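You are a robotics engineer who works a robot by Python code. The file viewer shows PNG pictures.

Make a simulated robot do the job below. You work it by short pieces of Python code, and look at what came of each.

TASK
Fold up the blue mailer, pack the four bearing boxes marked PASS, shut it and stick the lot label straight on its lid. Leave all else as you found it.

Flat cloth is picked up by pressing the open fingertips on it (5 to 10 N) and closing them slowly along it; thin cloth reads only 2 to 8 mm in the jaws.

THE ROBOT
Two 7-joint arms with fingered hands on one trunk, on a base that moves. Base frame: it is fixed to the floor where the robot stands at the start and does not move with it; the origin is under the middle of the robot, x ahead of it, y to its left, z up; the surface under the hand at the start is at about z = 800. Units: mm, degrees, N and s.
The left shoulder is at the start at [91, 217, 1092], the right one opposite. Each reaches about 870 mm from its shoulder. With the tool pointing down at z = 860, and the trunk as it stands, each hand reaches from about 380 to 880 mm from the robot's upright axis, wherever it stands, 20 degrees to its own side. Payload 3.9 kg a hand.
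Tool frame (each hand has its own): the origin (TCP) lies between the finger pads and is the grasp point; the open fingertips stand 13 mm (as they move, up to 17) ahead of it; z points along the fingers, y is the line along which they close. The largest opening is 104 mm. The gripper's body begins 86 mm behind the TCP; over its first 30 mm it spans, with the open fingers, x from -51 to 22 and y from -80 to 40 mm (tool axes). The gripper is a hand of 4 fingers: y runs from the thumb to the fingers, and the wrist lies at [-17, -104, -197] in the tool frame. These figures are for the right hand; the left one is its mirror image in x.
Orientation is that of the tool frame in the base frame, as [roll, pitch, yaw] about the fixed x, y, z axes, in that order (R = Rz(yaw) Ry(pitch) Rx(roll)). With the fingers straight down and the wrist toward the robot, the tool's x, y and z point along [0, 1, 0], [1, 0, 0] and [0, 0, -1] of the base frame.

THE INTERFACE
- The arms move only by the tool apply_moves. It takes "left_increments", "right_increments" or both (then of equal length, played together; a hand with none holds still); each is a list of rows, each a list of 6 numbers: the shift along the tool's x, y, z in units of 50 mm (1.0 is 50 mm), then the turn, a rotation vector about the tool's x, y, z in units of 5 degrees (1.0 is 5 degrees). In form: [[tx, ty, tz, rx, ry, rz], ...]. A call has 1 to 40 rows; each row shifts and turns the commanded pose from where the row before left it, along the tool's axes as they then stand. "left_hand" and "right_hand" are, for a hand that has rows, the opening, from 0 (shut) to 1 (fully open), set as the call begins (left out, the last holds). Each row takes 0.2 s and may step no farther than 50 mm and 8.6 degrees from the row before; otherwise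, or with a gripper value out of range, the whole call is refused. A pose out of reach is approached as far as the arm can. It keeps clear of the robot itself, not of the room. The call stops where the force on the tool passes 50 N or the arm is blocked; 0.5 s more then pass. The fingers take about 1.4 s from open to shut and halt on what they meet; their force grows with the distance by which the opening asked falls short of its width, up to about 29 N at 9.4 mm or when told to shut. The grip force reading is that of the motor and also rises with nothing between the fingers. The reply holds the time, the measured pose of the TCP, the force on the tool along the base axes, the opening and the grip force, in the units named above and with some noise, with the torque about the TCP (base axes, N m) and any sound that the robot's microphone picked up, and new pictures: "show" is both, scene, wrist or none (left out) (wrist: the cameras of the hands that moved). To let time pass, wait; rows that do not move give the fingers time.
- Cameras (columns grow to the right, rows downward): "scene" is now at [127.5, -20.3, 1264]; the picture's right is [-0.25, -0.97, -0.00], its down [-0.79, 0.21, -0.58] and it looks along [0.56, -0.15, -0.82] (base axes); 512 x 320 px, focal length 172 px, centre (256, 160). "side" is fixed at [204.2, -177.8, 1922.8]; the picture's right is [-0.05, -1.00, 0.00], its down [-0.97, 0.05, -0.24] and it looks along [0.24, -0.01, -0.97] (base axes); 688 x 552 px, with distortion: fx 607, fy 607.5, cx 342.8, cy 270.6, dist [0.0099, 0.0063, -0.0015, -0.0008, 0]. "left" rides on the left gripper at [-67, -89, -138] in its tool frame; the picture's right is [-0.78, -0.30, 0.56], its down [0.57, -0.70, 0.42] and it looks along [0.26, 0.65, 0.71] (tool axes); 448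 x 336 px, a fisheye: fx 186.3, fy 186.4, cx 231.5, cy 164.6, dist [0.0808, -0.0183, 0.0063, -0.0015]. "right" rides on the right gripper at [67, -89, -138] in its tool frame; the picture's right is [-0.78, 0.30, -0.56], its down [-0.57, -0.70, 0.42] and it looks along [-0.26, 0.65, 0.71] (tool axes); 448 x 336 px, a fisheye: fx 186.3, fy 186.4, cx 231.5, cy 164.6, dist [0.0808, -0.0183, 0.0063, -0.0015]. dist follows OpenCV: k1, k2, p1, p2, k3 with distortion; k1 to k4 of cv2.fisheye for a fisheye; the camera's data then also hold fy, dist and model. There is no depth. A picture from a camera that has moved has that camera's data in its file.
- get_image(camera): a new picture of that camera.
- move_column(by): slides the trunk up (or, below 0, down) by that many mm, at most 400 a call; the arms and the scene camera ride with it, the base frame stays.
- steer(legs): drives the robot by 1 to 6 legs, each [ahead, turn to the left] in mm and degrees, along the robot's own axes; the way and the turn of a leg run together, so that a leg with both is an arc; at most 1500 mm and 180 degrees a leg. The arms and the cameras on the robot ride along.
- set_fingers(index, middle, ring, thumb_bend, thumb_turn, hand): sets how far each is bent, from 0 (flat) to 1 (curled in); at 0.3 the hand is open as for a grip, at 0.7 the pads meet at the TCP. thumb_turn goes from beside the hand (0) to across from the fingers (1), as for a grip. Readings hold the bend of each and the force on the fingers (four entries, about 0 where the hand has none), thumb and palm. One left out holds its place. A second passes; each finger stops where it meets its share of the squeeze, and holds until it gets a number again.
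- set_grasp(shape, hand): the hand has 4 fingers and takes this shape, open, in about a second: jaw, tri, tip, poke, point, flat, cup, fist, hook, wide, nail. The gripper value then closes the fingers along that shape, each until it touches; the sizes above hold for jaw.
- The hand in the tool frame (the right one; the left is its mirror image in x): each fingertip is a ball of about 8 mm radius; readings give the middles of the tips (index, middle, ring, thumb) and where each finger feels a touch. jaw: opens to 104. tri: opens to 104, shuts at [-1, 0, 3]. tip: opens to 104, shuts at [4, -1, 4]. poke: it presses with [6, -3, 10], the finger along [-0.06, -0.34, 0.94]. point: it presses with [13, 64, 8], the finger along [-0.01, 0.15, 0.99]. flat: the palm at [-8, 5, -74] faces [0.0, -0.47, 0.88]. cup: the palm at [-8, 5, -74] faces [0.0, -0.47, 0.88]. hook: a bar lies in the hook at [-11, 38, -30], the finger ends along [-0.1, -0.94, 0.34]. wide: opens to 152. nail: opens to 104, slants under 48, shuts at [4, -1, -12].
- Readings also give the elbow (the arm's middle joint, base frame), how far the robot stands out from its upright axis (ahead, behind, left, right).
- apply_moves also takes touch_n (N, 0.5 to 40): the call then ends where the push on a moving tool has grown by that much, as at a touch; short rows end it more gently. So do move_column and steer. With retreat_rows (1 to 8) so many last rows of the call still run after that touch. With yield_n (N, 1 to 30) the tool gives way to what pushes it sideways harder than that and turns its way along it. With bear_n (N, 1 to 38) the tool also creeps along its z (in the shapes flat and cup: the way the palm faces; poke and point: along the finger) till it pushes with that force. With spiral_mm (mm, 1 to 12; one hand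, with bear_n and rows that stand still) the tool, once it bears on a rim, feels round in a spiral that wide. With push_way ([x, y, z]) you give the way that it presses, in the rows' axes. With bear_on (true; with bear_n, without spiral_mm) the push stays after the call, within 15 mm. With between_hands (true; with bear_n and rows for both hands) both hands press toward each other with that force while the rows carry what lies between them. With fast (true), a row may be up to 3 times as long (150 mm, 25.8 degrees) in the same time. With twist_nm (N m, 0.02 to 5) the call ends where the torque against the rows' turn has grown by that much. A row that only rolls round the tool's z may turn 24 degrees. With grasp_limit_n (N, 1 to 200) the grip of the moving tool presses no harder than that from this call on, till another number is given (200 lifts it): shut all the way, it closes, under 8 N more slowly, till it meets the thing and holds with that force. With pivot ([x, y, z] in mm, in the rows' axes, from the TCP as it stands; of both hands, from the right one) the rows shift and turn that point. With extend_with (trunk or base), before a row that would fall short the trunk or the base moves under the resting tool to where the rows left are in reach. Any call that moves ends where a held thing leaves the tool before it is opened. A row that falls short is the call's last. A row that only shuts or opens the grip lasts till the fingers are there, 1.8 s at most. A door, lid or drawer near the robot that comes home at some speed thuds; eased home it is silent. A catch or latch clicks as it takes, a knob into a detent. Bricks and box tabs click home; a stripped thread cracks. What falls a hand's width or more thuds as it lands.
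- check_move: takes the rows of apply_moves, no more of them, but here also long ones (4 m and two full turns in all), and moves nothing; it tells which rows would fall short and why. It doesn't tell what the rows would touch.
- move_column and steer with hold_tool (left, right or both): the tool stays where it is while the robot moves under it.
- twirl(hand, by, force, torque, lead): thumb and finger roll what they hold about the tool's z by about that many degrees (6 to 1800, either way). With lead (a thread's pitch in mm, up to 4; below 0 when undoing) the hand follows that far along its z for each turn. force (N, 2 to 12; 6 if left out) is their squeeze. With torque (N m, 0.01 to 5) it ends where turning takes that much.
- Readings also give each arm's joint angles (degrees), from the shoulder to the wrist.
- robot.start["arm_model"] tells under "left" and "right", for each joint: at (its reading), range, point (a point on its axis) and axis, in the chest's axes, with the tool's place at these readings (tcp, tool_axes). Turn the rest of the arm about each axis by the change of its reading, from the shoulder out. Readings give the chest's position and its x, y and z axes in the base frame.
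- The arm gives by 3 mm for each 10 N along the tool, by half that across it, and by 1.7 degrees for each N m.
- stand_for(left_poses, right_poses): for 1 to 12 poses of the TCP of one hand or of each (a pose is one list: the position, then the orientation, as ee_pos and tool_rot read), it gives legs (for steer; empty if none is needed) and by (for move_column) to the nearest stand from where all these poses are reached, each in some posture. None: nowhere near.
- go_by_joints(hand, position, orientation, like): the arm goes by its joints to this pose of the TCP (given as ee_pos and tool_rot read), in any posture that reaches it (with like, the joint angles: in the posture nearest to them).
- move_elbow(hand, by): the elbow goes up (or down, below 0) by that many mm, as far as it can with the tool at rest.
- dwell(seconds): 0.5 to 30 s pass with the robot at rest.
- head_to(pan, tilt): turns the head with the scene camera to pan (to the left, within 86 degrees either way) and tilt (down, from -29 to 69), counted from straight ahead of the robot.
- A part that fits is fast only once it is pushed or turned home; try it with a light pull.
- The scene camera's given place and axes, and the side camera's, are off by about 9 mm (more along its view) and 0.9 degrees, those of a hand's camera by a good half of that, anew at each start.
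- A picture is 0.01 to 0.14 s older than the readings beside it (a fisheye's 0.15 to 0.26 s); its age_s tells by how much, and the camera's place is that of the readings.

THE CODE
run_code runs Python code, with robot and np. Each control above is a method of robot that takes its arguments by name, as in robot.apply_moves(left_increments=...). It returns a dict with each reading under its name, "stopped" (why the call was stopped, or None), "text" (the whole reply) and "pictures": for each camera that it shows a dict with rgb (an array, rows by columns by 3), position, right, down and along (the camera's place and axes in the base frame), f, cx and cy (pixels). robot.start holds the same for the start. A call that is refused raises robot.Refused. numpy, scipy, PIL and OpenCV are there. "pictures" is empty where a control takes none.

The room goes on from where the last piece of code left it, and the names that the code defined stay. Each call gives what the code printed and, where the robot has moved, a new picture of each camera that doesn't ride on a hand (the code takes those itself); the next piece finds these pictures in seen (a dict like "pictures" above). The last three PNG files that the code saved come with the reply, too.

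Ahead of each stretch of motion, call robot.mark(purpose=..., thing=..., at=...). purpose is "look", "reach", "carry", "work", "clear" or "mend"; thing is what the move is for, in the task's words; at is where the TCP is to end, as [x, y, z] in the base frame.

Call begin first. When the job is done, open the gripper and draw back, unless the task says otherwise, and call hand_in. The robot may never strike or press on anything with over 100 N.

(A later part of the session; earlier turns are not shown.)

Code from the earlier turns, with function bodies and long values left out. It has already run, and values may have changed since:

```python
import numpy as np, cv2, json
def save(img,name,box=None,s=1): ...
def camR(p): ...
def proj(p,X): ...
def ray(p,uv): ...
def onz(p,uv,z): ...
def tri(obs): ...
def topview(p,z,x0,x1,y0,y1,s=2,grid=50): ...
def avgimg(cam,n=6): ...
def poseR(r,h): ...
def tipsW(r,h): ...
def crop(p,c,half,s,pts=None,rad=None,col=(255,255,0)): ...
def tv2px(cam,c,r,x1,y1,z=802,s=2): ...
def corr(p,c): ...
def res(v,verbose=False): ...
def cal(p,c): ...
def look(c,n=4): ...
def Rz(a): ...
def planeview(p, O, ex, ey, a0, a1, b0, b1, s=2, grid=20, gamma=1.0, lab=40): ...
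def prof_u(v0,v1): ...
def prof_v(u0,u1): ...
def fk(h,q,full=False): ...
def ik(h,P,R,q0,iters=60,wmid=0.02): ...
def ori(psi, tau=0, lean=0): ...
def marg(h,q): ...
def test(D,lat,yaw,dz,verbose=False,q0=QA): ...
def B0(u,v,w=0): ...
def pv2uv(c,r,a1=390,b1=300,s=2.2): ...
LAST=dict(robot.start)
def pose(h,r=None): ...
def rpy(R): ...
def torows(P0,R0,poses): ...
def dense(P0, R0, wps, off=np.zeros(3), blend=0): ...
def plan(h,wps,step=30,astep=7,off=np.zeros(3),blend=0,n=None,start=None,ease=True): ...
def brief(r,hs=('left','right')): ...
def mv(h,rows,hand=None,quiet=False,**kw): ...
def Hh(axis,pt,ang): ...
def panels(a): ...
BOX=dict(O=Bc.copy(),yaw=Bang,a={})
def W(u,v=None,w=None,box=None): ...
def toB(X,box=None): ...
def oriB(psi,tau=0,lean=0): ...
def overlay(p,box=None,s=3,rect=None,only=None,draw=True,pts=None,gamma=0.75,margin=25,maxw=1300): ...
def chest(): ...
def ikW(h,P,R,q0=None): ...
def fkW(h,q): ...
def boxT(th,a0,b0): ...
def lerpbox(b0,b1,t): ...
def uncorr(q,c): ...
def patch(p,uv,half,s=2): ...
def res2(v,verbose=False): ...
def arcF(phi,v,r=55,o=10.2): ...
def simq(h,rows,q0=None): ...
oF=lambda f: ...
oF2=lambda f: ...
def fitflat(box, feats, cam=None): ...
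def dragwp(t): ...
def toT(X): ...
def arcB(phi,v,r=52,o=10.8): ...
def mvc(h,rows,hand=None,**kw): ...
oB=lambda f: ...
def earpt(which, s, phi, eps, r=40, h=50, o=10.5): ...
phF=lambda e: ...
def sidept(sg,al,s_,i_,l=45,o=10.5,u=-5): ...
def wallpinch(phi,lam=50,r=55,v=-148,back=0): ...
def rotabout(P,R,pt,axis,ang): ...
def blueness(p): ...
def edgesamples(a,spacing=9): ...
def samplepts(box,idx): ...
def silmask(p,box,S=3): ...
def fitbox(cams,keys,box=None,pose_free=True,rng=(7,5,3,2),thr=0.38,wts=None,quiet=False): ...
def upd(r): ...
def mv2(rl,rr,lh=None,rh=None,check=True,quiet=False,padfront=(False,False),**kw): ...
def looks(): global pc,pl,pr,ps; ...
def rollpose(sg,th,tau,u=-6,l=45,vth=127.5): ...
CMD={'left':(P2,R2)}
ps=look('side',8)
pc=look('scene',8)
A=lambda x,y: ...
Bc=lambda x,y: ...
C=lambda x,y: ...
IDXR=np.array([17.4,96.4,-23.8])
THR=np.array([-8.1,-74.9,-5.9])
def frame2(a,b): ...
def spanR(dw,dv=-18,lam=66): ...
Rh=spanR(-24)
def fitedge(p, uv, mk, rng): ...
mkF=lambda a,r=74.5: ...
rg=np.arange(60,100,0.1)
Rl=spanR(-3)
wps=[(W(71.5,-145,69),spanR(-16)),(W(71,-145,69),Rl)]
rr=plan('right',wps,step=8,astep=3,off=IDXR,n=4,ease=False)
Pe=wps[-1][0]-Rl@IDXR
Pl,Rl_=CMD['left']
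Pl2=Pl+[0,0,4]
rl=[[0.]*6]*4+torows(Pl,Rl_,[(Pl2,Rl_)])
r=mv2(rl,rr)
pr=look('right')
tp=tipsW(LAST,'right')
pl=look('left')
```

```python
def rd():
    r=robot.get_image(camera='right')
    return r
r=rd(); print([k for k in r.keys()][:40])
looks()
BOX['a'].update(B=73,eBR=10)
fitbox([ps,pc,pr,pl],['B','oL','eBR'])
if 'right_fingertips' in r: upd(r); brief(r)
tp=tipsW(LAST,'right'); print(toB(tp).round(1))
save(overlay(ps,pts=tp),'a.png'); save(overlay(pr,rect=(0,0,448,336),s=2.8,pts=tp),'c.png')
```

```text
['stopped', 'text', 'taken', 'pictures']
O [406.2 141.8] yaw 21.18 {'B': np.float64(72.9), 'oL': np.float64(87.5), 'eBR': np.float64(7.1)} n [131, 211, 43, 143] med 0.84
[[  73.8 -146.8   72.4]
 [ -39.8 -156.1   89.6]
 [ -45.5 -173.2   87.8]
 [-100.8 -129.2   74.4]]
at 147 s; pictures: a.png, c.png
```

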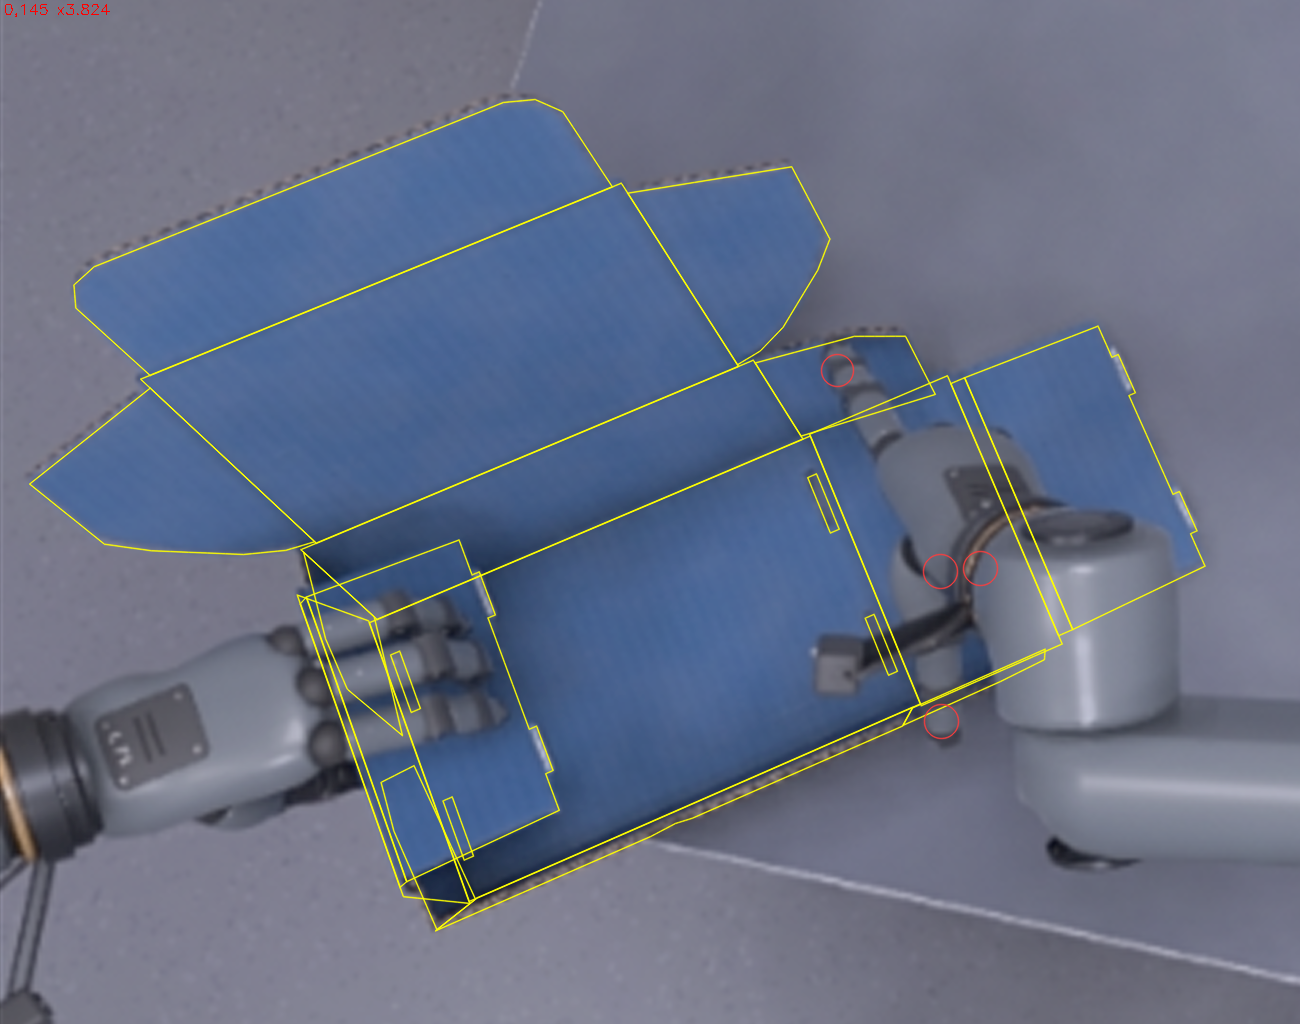

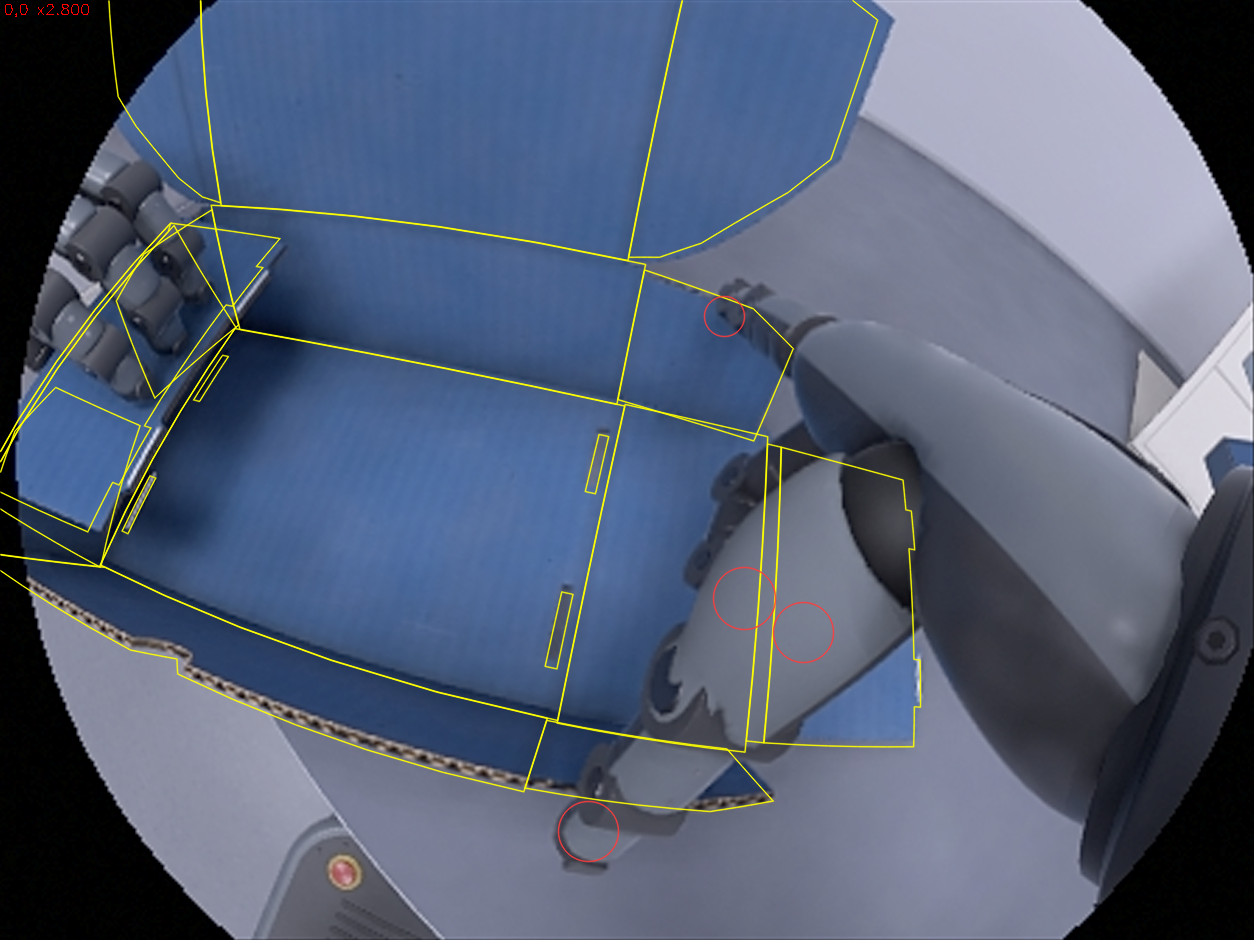

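```python
BOX['O']=np.array([407.6,141.5,802.3]); BOX['yaw']=21.85; BOX['a'].update(F=74.5,B=73,eBR=6,oL=89)
Rl=spanR(-10); Rh=spanR(-28)
start=(Pe,spanR(-3))
wps=[(W(76,-146,80),spanR(-8)),(W(105,-147,79),spanR(-14)),(W(104,-146,59),Rh),(W(90,-145,61),Rh),(W(74,-145,62),Rh),(W(72,-145,62),Rl)]
for p_,R_ in wps: print(toB(p_).round(1),toB(p_+R_@(THR-IDXR)).round(1))
rr=plan('right',wps,step=12,astep=4,off=IDXR,blend=3,start=start)
Pe=wps[-1][0]-Rl@IDXR
Pl,Rl_=CMD['left']
rl=torows(Pl,Rl_,[(Pl+[0,0,-3.5],Rl_)]*len(rr)+[(Pl+[0,0,3],Rl_)])
print(len(rr),simq('right',rr))
robot.mark(purpose='mend',thing='blue mailer: hold back and front wall upright',at=Pe.round().tolist())
r=mv2(rl,rr); CMD['left']=(Pl+[0,0,3],Rl_); CMD['right']=(Pe,Rl)
print(toB(tipsW(LAST,'right')).round(1))
r=upd(robot.set_fingers(thumb_bend=0.3,hand='right')); brief(r); print(r['right_bend'],r['right_fingertips'])
looks()
BOX['a'].update(B=90,F=88,eBR=15)
fitbox([ps,pc,pr,pl],['B','F','eBR'])
tp=tipsW(LAST,'right'); print(toB(tp).round(1))
save(overlay(ps,pts=tp),'a.png'); save(overlay(pl,rect=(170,70,330,210),s=7,pts=tp),'b.png'); save(overlay(pr,rect=(0,0,448,336),s=2.8,pts=tp),'c.png')
```

```text
[  76. -146.   80.] [ -97. -128.   88.]
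[ 105. -147.   79.] [ -67.6 -129.    93. ]
[ 104. -146.   59.] [ -66.9 -128.    87. ]
[  90. -145.   61.] [ -80.9 -127.    89. ]
[  74. -145.   62.] [ -96.9 -127.    90. ]
[  72. -145.   62.] [-100.9 -127.    72. ]
11 ([(10, 0), (11, 0), (14, 0), (17, 0), (20, 0), (21, 0), (19, 0), (17, 0), (14, 0), (12, 0), (12, 0)], array([ 50.,  70., -54., 132.,  60., -65.,  84.]))
t=150.3 stopped=None
left pos [365.4, 227.8, 872.0] rot [152.5, 0.3, 21.9] F [-1.0, 1.2, 1.3] T [-0.04, -0.04, 0.01] gap 64.9 grip 0.1 ff [0.0, 1.3, 0.0, 0.1, 0.0, 0.1] q [9, 48, 1, 122, 103, -72, -43]
right pos [430.8, 7.2, 856.7] rot [-167.2, -22.4, 95.6] F [0.2, -0.5, 0.2] T [0.0, -0.01, -0.1] gap 158.6 grip 0.5 ff [1.1, 0.0, 0.0, 0.1, 0.0, 0.1] q [79, 78, -86, 134, 63, -48, 93]
left_touch: [None, [14.8, 38.0, 13.3], None, None]
right_touch: [[15.8, 84.0, -28.8], None, None, None]
left joints allow a turn about the tool's z of: [160.0, -180.0]
right joints allow a turn about the tool's z of: [140.0, -30.0]
[[  70.6 -146.7   63. ]
 [ -40.2 -156.7   86.4]
 [ -46.3 -173.7   84.7]
 [-101.3 -128.7   73.4]]
t=151.6 stopped=None
left pos [365.3, 227.5, 871.7] rot [152.5, 0.3, 21.9] F [-0.4, -0.4, 0.8] T [-0.03, -0.01, -0.01] gap 65.9 grip 0.1 ff [0.2, 0.5, 0.0, 0.0, 0.1, 0.1] q [9, 48, 1, 122, 103, -72, -43]
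right pos [429.9, 6.7, 857.1] rot [-167.2, -22.4, 95.9] F [-1.9, -1.9, 4.8] T [0.05, -0.15, -0.1] gap 136.4 grip 3.2 ff [2.8, 0.0, 0.0, 0.0, 3.4, 0.0] q [79, 78, -86, 134, 63, -48, 93]
left_mean force: [-0.03, 0.13, 0.71]
left_touch: [None, [14.8, 40.2, 13.0], None, None]
right_mean force: [-0.41, -1.24, 3.86]
right_touch: [[14.5, 84.0, -27.2], None, None, [0.3, -41.4, -7.0]]
[0.0, 0.9, 0.9, 0.32, 1.0] [[18.1, 97.2, -25.8], [-11.6, -13.4, -37.4], [-28.9, -15.6, -42.3], [-3.8, -49.9, 3.9]]
O [406.8 143. ] yaw 21.00 {'B': np.float64(90.7), 'F': np.float64(90.1), 'eBR': np.float64(10.8)} n [178, 194, 125, 194] med 0.7
[[  73.7 -146.9   65. ]
 [ -38.6 -159.2   86.8]
 [ -44.3 -176.3   85.1]
 [ -76.7 -128.7   60.1]]
at 152 s; pictures: scene, side, a.png, b.png, c.png
```

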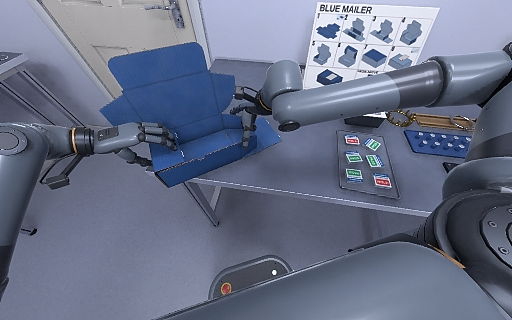

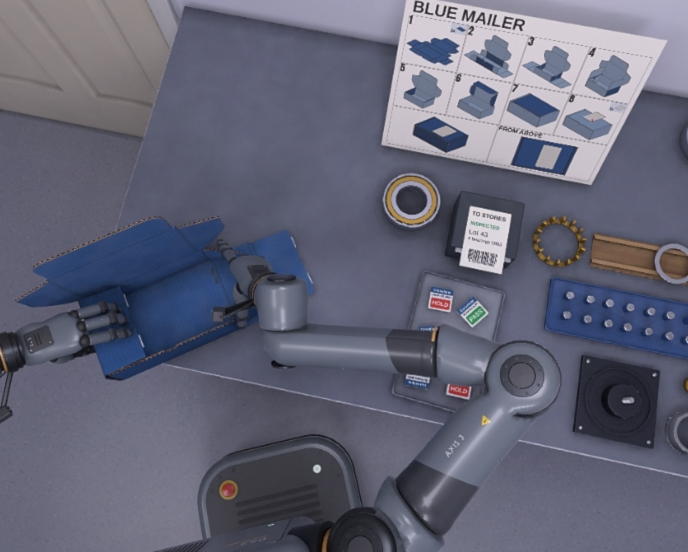

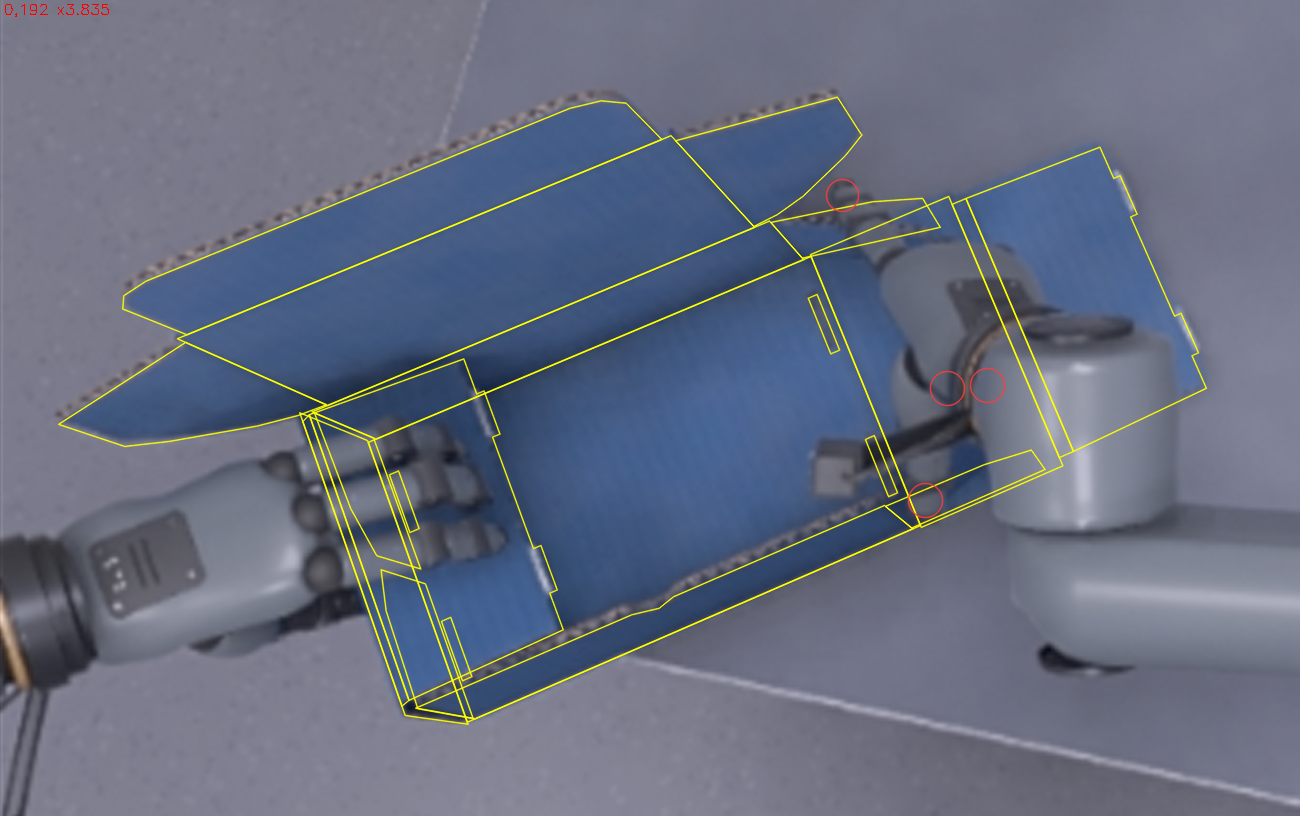

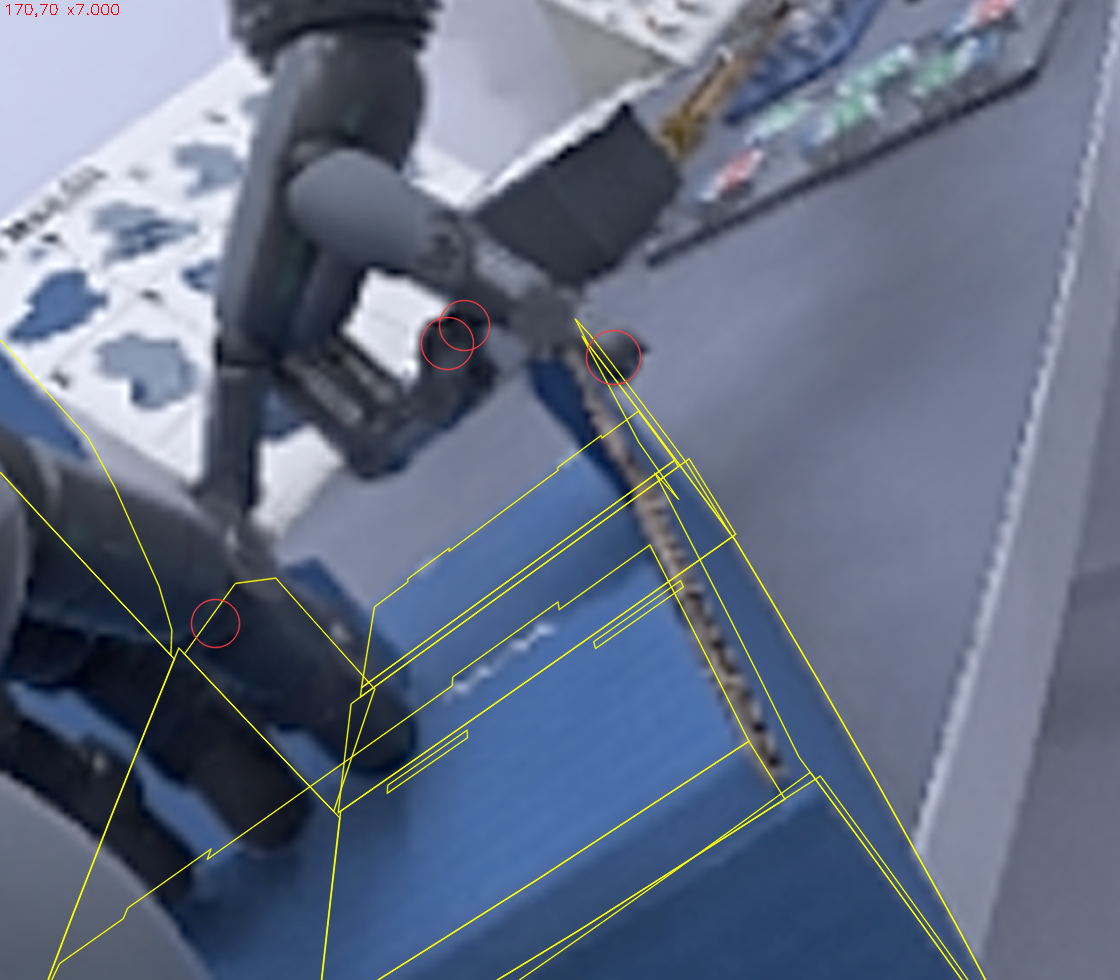

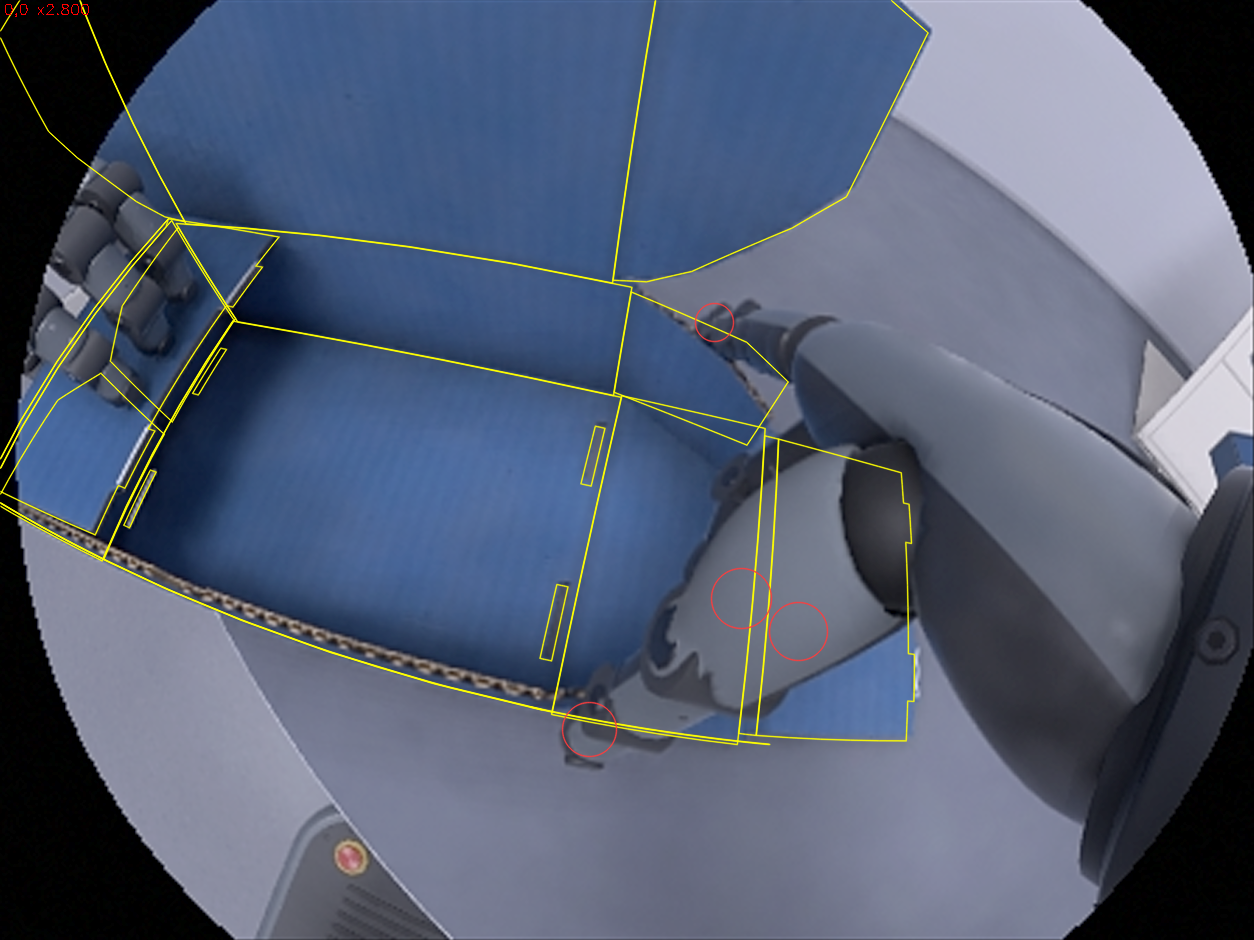

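```python
robot.mark(purpose='work',thing='blue mailer: left side wall',at=rollpose(1,62,22,l=50)[0].round().tolist())
r=upd(robot.set_fingers(thumb_bend=0.25,hand='right')); print(r['right_bend'],r['right_fingertips'],r['right_finger forces'],r['right_wrist_force'])
pr=look('right',2); pl=look('left',2); ps=look('side',2); pc=look('scene',2)
fitbox([ps,pc,pr,pl],['B','F','eBR'])
tp=tipsW(LAST,'right'); print(toB(tipsW(LAST,'left')).round(1))
save(overlay(ps,rect=(80,290,170,390),s=10,draw=False),'a.png'); save(overlay(pl,rect=(170,70,330,210),s=7,pts=tp),'b.png'); save(overlay(pr,rect=(0,0,448,336),s=2.8,pts=tp),'c.png')
```

```text
[0.05, 0.9, 0.9, 0.32, 1.0] [[16.2, 90.5, -18.5], [-11.6, -13.4, -37.4], [-28.9, -15.6, -42.3], [-2.9, -45.2, 5.6]] [2.9, 0.0, 0.1, 0.0, 4.2, 0.0] [-2.6, -2.4, 5.5]
O [407.2 142.5] yaw 21.10 {'B': np.float64(90.8), 'F': np.float64(89.5), 'eBR': np.float64(4.2)} n [174, 187, 125, 192] med 0.68
[[-18.8  56.6  84.8]
 [  3.3  57.1  84.3]
 [ 25.3  58.6  87.6]
 [ -9.7 129.5  48.4]]
at 153 s; pictures: scene, side, a.png, b.png, c.png
```

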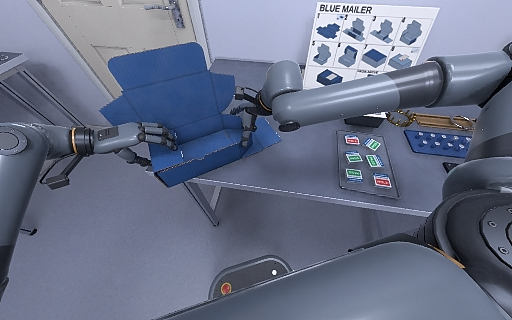

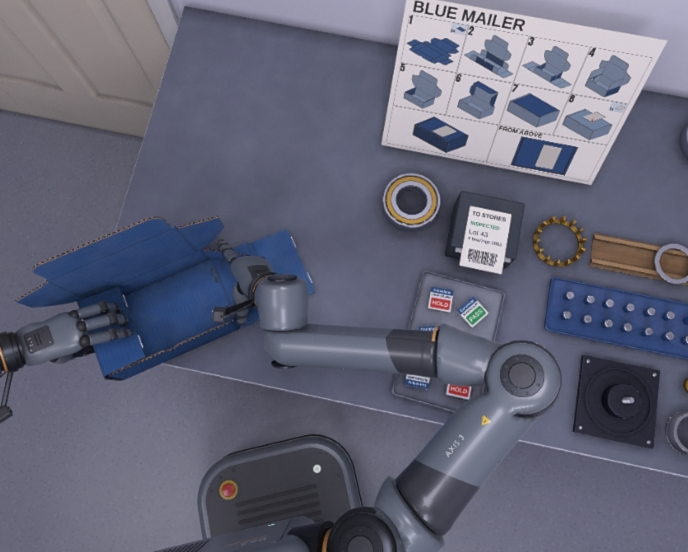

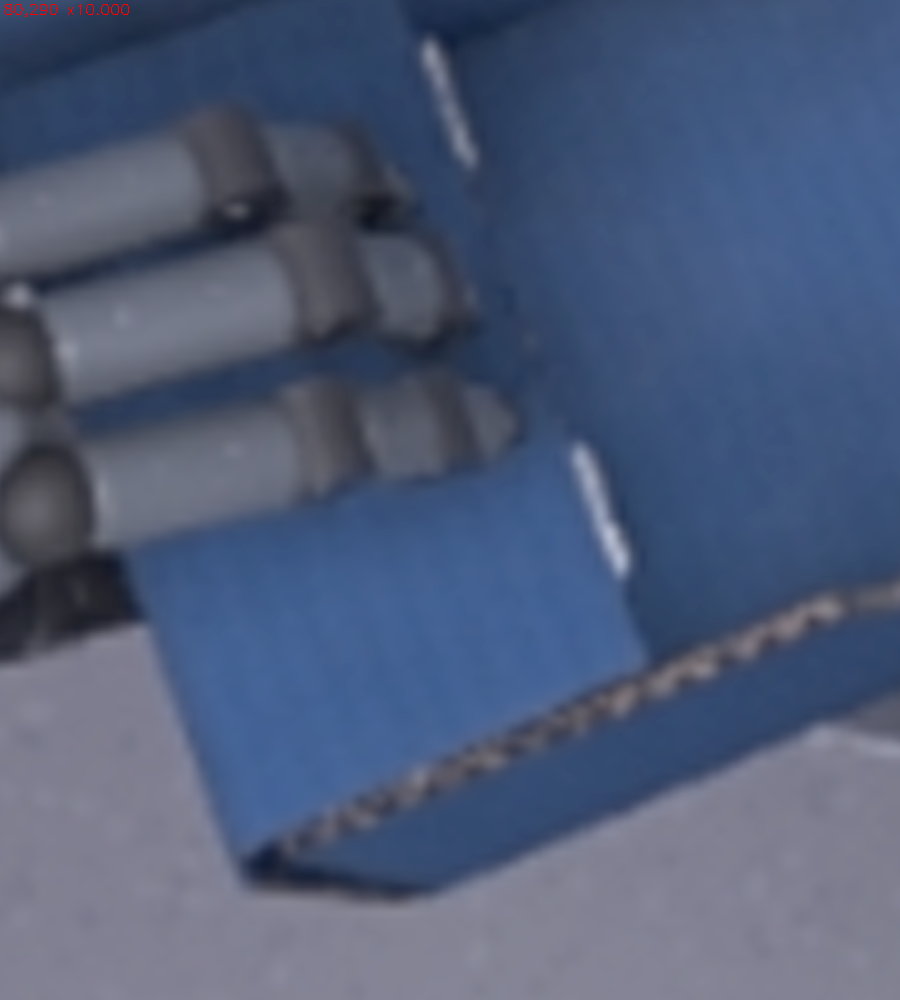

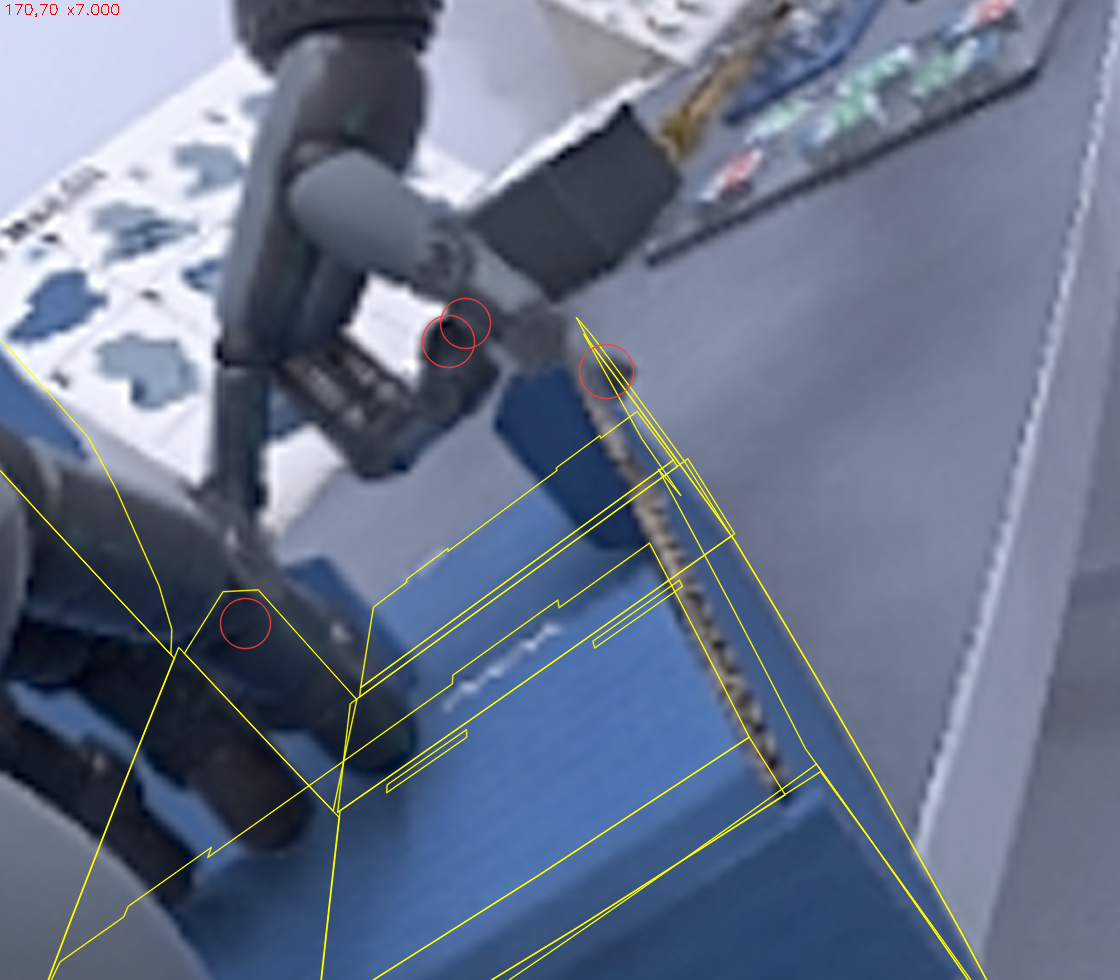

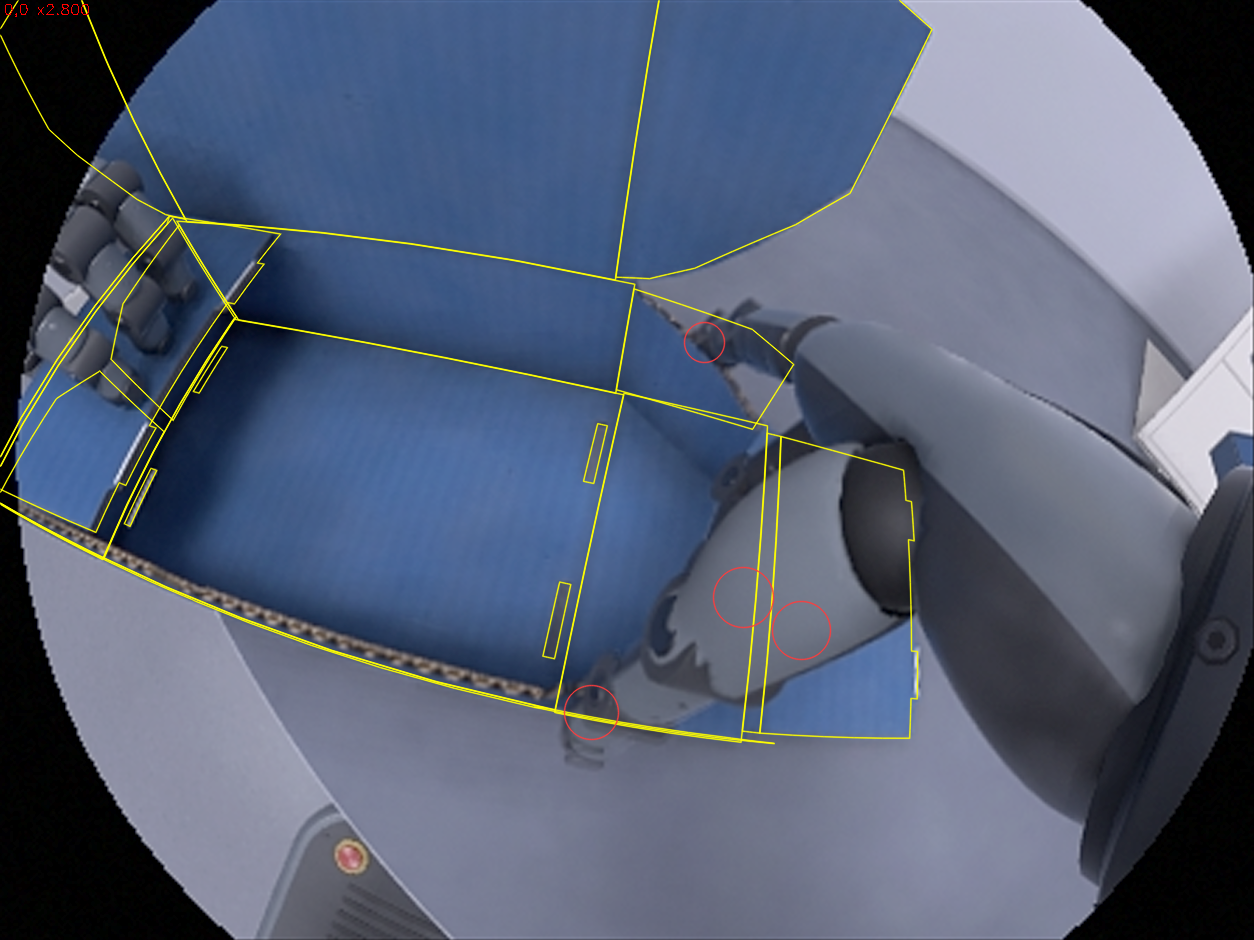

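```python
looks()
BOX['a'].update(eBR=35,eFR=30,F=92)
fitbox([ps,pc,pr,pl],['B'])
save(overlay(ps),'a.png'); save(overlay(pl,rect=(170,70,330,210),s=7,draw=False),'b.png'); save(overlay(pr,rect=(0,0,448,336),s=2.8,pts=tp),'c.png')
```

```text
O [407.7 142.1] yaw 21.26 {'B': np.float64(90.9)} n [173, 184, 92, 191] med 0.76
at 153 s; pictures: a.png, b.png, c.png
```

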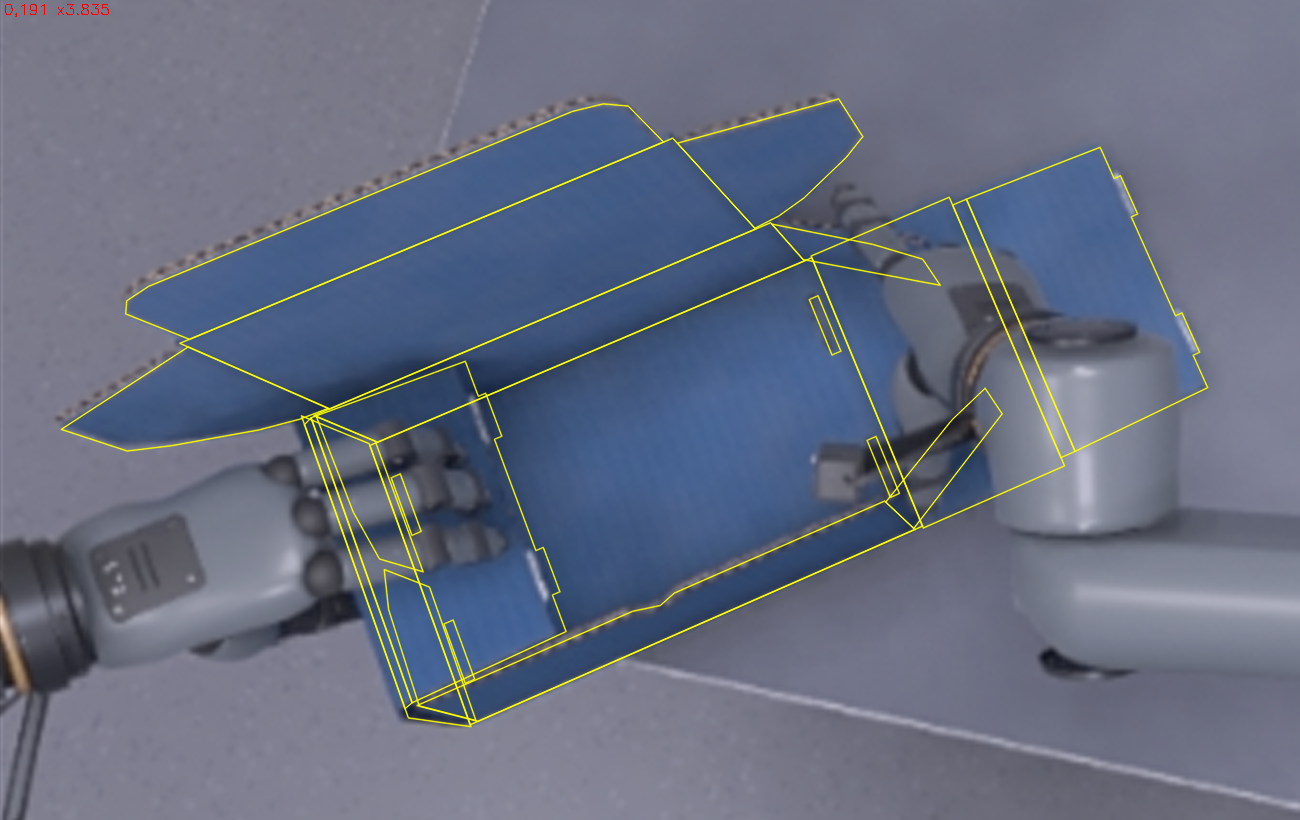

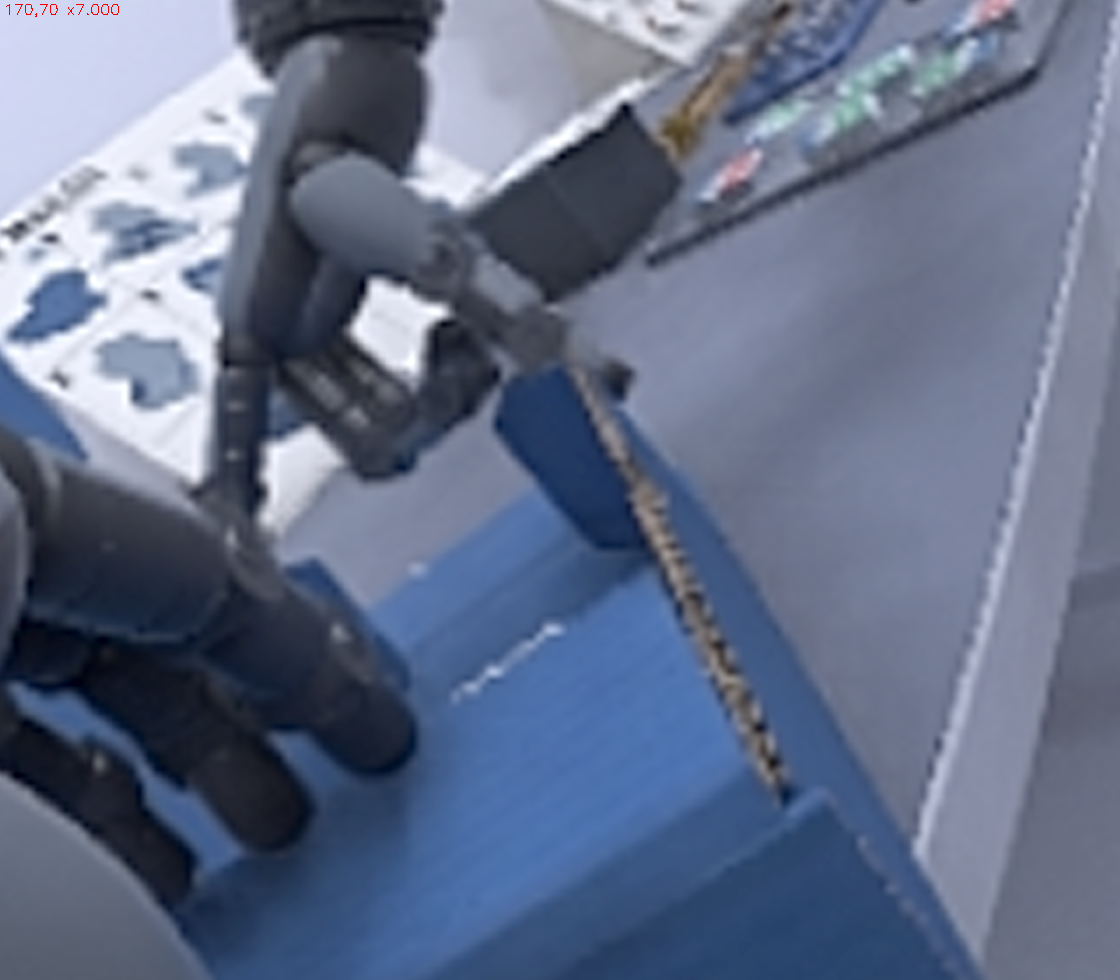

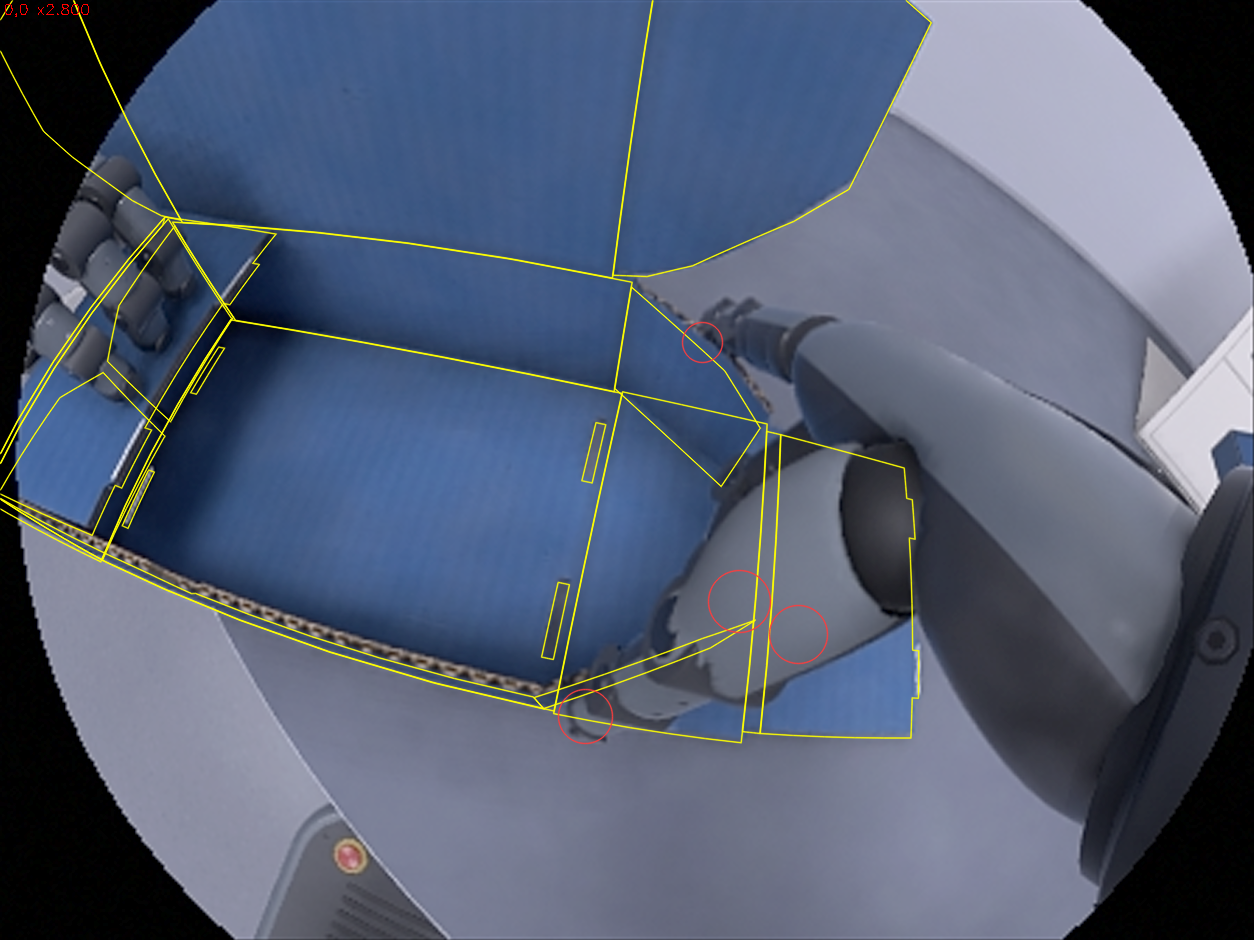

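```python
def rollstep(h,sg,th,tau,l,n,vth=128,u=-8,**kw):
    P,R,op=rollpose(sg,th,tau,u=u,l=l,vth=vth)
    rows=plan(h,[(P,R)],n=n,ease=False,start=CMD[h])
    r=mv(h,rows,hand=float(max(op,0)),quiet=True,**kw); CMD[h]=(P,R)
    print('th',th,'op %.2f'%op,'stop',r['stopped'],'F',r[h+'_wrist_force'],'ff',r[h+'_finger forces'],'gap',r[h+'_finger_gap'],[ (k,v) for k,v in r.items() if 'sound' in k or 'hear' in k or 'micro' in k])
    print(toB(tipsW(r,h)).round(1).tolist())
    return np.linalg.norm(r[h+'_wrist_force'])
robot.mark(purpose='work',thing='blue mailer: left side wall',at=rollpose(1,80,4,l=48)[0].round().tolist())
for th,tau,l,n in [(56,23,52,2),(64,17,51,3),(72,10,50,3)]:
    f=rollstep('left',1,th,tau,l,n)
    print('   right',LAST['right_finger forces'],LAST['right_fingertips'][0],LAST['right_fingertips'][3])
    if f>9: break
looks()
BOX['a'].update(sL=th,iL=th)
fitbox([ps,pc,pr,pl],['B','oL'])
tp=tipsW(LAST,'left')
save(overlay(pc,pts=tp),'a.png'); save(overlay(pl,rect=(120,60,400,300),s=4.5,pts=tp),'b.png'); save(overlay(pr,rect=(0,0,448,336),s=2.8,pts=tp),'c.png')
```

```text
th 56 op 0.58 stop None F [-0.3, 1.2, 1.7] ff [0.7, 0.6, 0.3, 0.0, 2.3, 0.1] gap 54.8 []
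[[-20.2, 60.7, 64.1], [1.3, 62.3, 63.4], [21.6, 65.8, 65.6], [-9.9, 126.3, 37.4]]
   right [2.4, 0.0, 0.0, 0.0, 3.1, 0.0] [16.6, 96.6, -25.9] [-3.5, -41.6, 5.4]
th 64 op 0.50 stop stopped in row 3 (left hand): the held thing left the tool; the commanded pose is now the measured one F [1.7, 0.9, 2.0] ff [0.8, 0.4, 0.0, 0.0, 0.1, 0.0] gap 52.4 []
[[-20.3, 63.6, 50.1], [1.4, 63.4, 50.2], [23.1, 63.8, 54.2], [-9.6, 129.7, 30.7]]
   right [1.0, 0.0, 0.0, 0.0, 2.1, 0.0] [15.6, 93.2, -21.1] [-3.5, -41.6, 5.4]
th 72 op 0.40 stop None F [-0.5, 1.8, 0.7] ff [1.4, 0.2, 0.0, 0.0, 3.2, 0.0] gap 40.7 []
[[-20.0, 74.0, 37.3], [-0.2, 72.7, 37.9], [21.4, 75.0, 41.2], [-10.3, 128.0, 29.4]]
   right [1.9, 0.0, 0.0, 0.0, 2.4, 0.1] [15.6, 90.5, -21.0] [-3.1, -40.1, 5.7]
O [408.7 144.4] yaw 22.07 {'B': np.float64(91.0), 'oL': np.float64(87.4)} n [179, 186, 99, 167] med 0.57
at 158 s; pictures: scene, side, a.png, b.png, c.png
```

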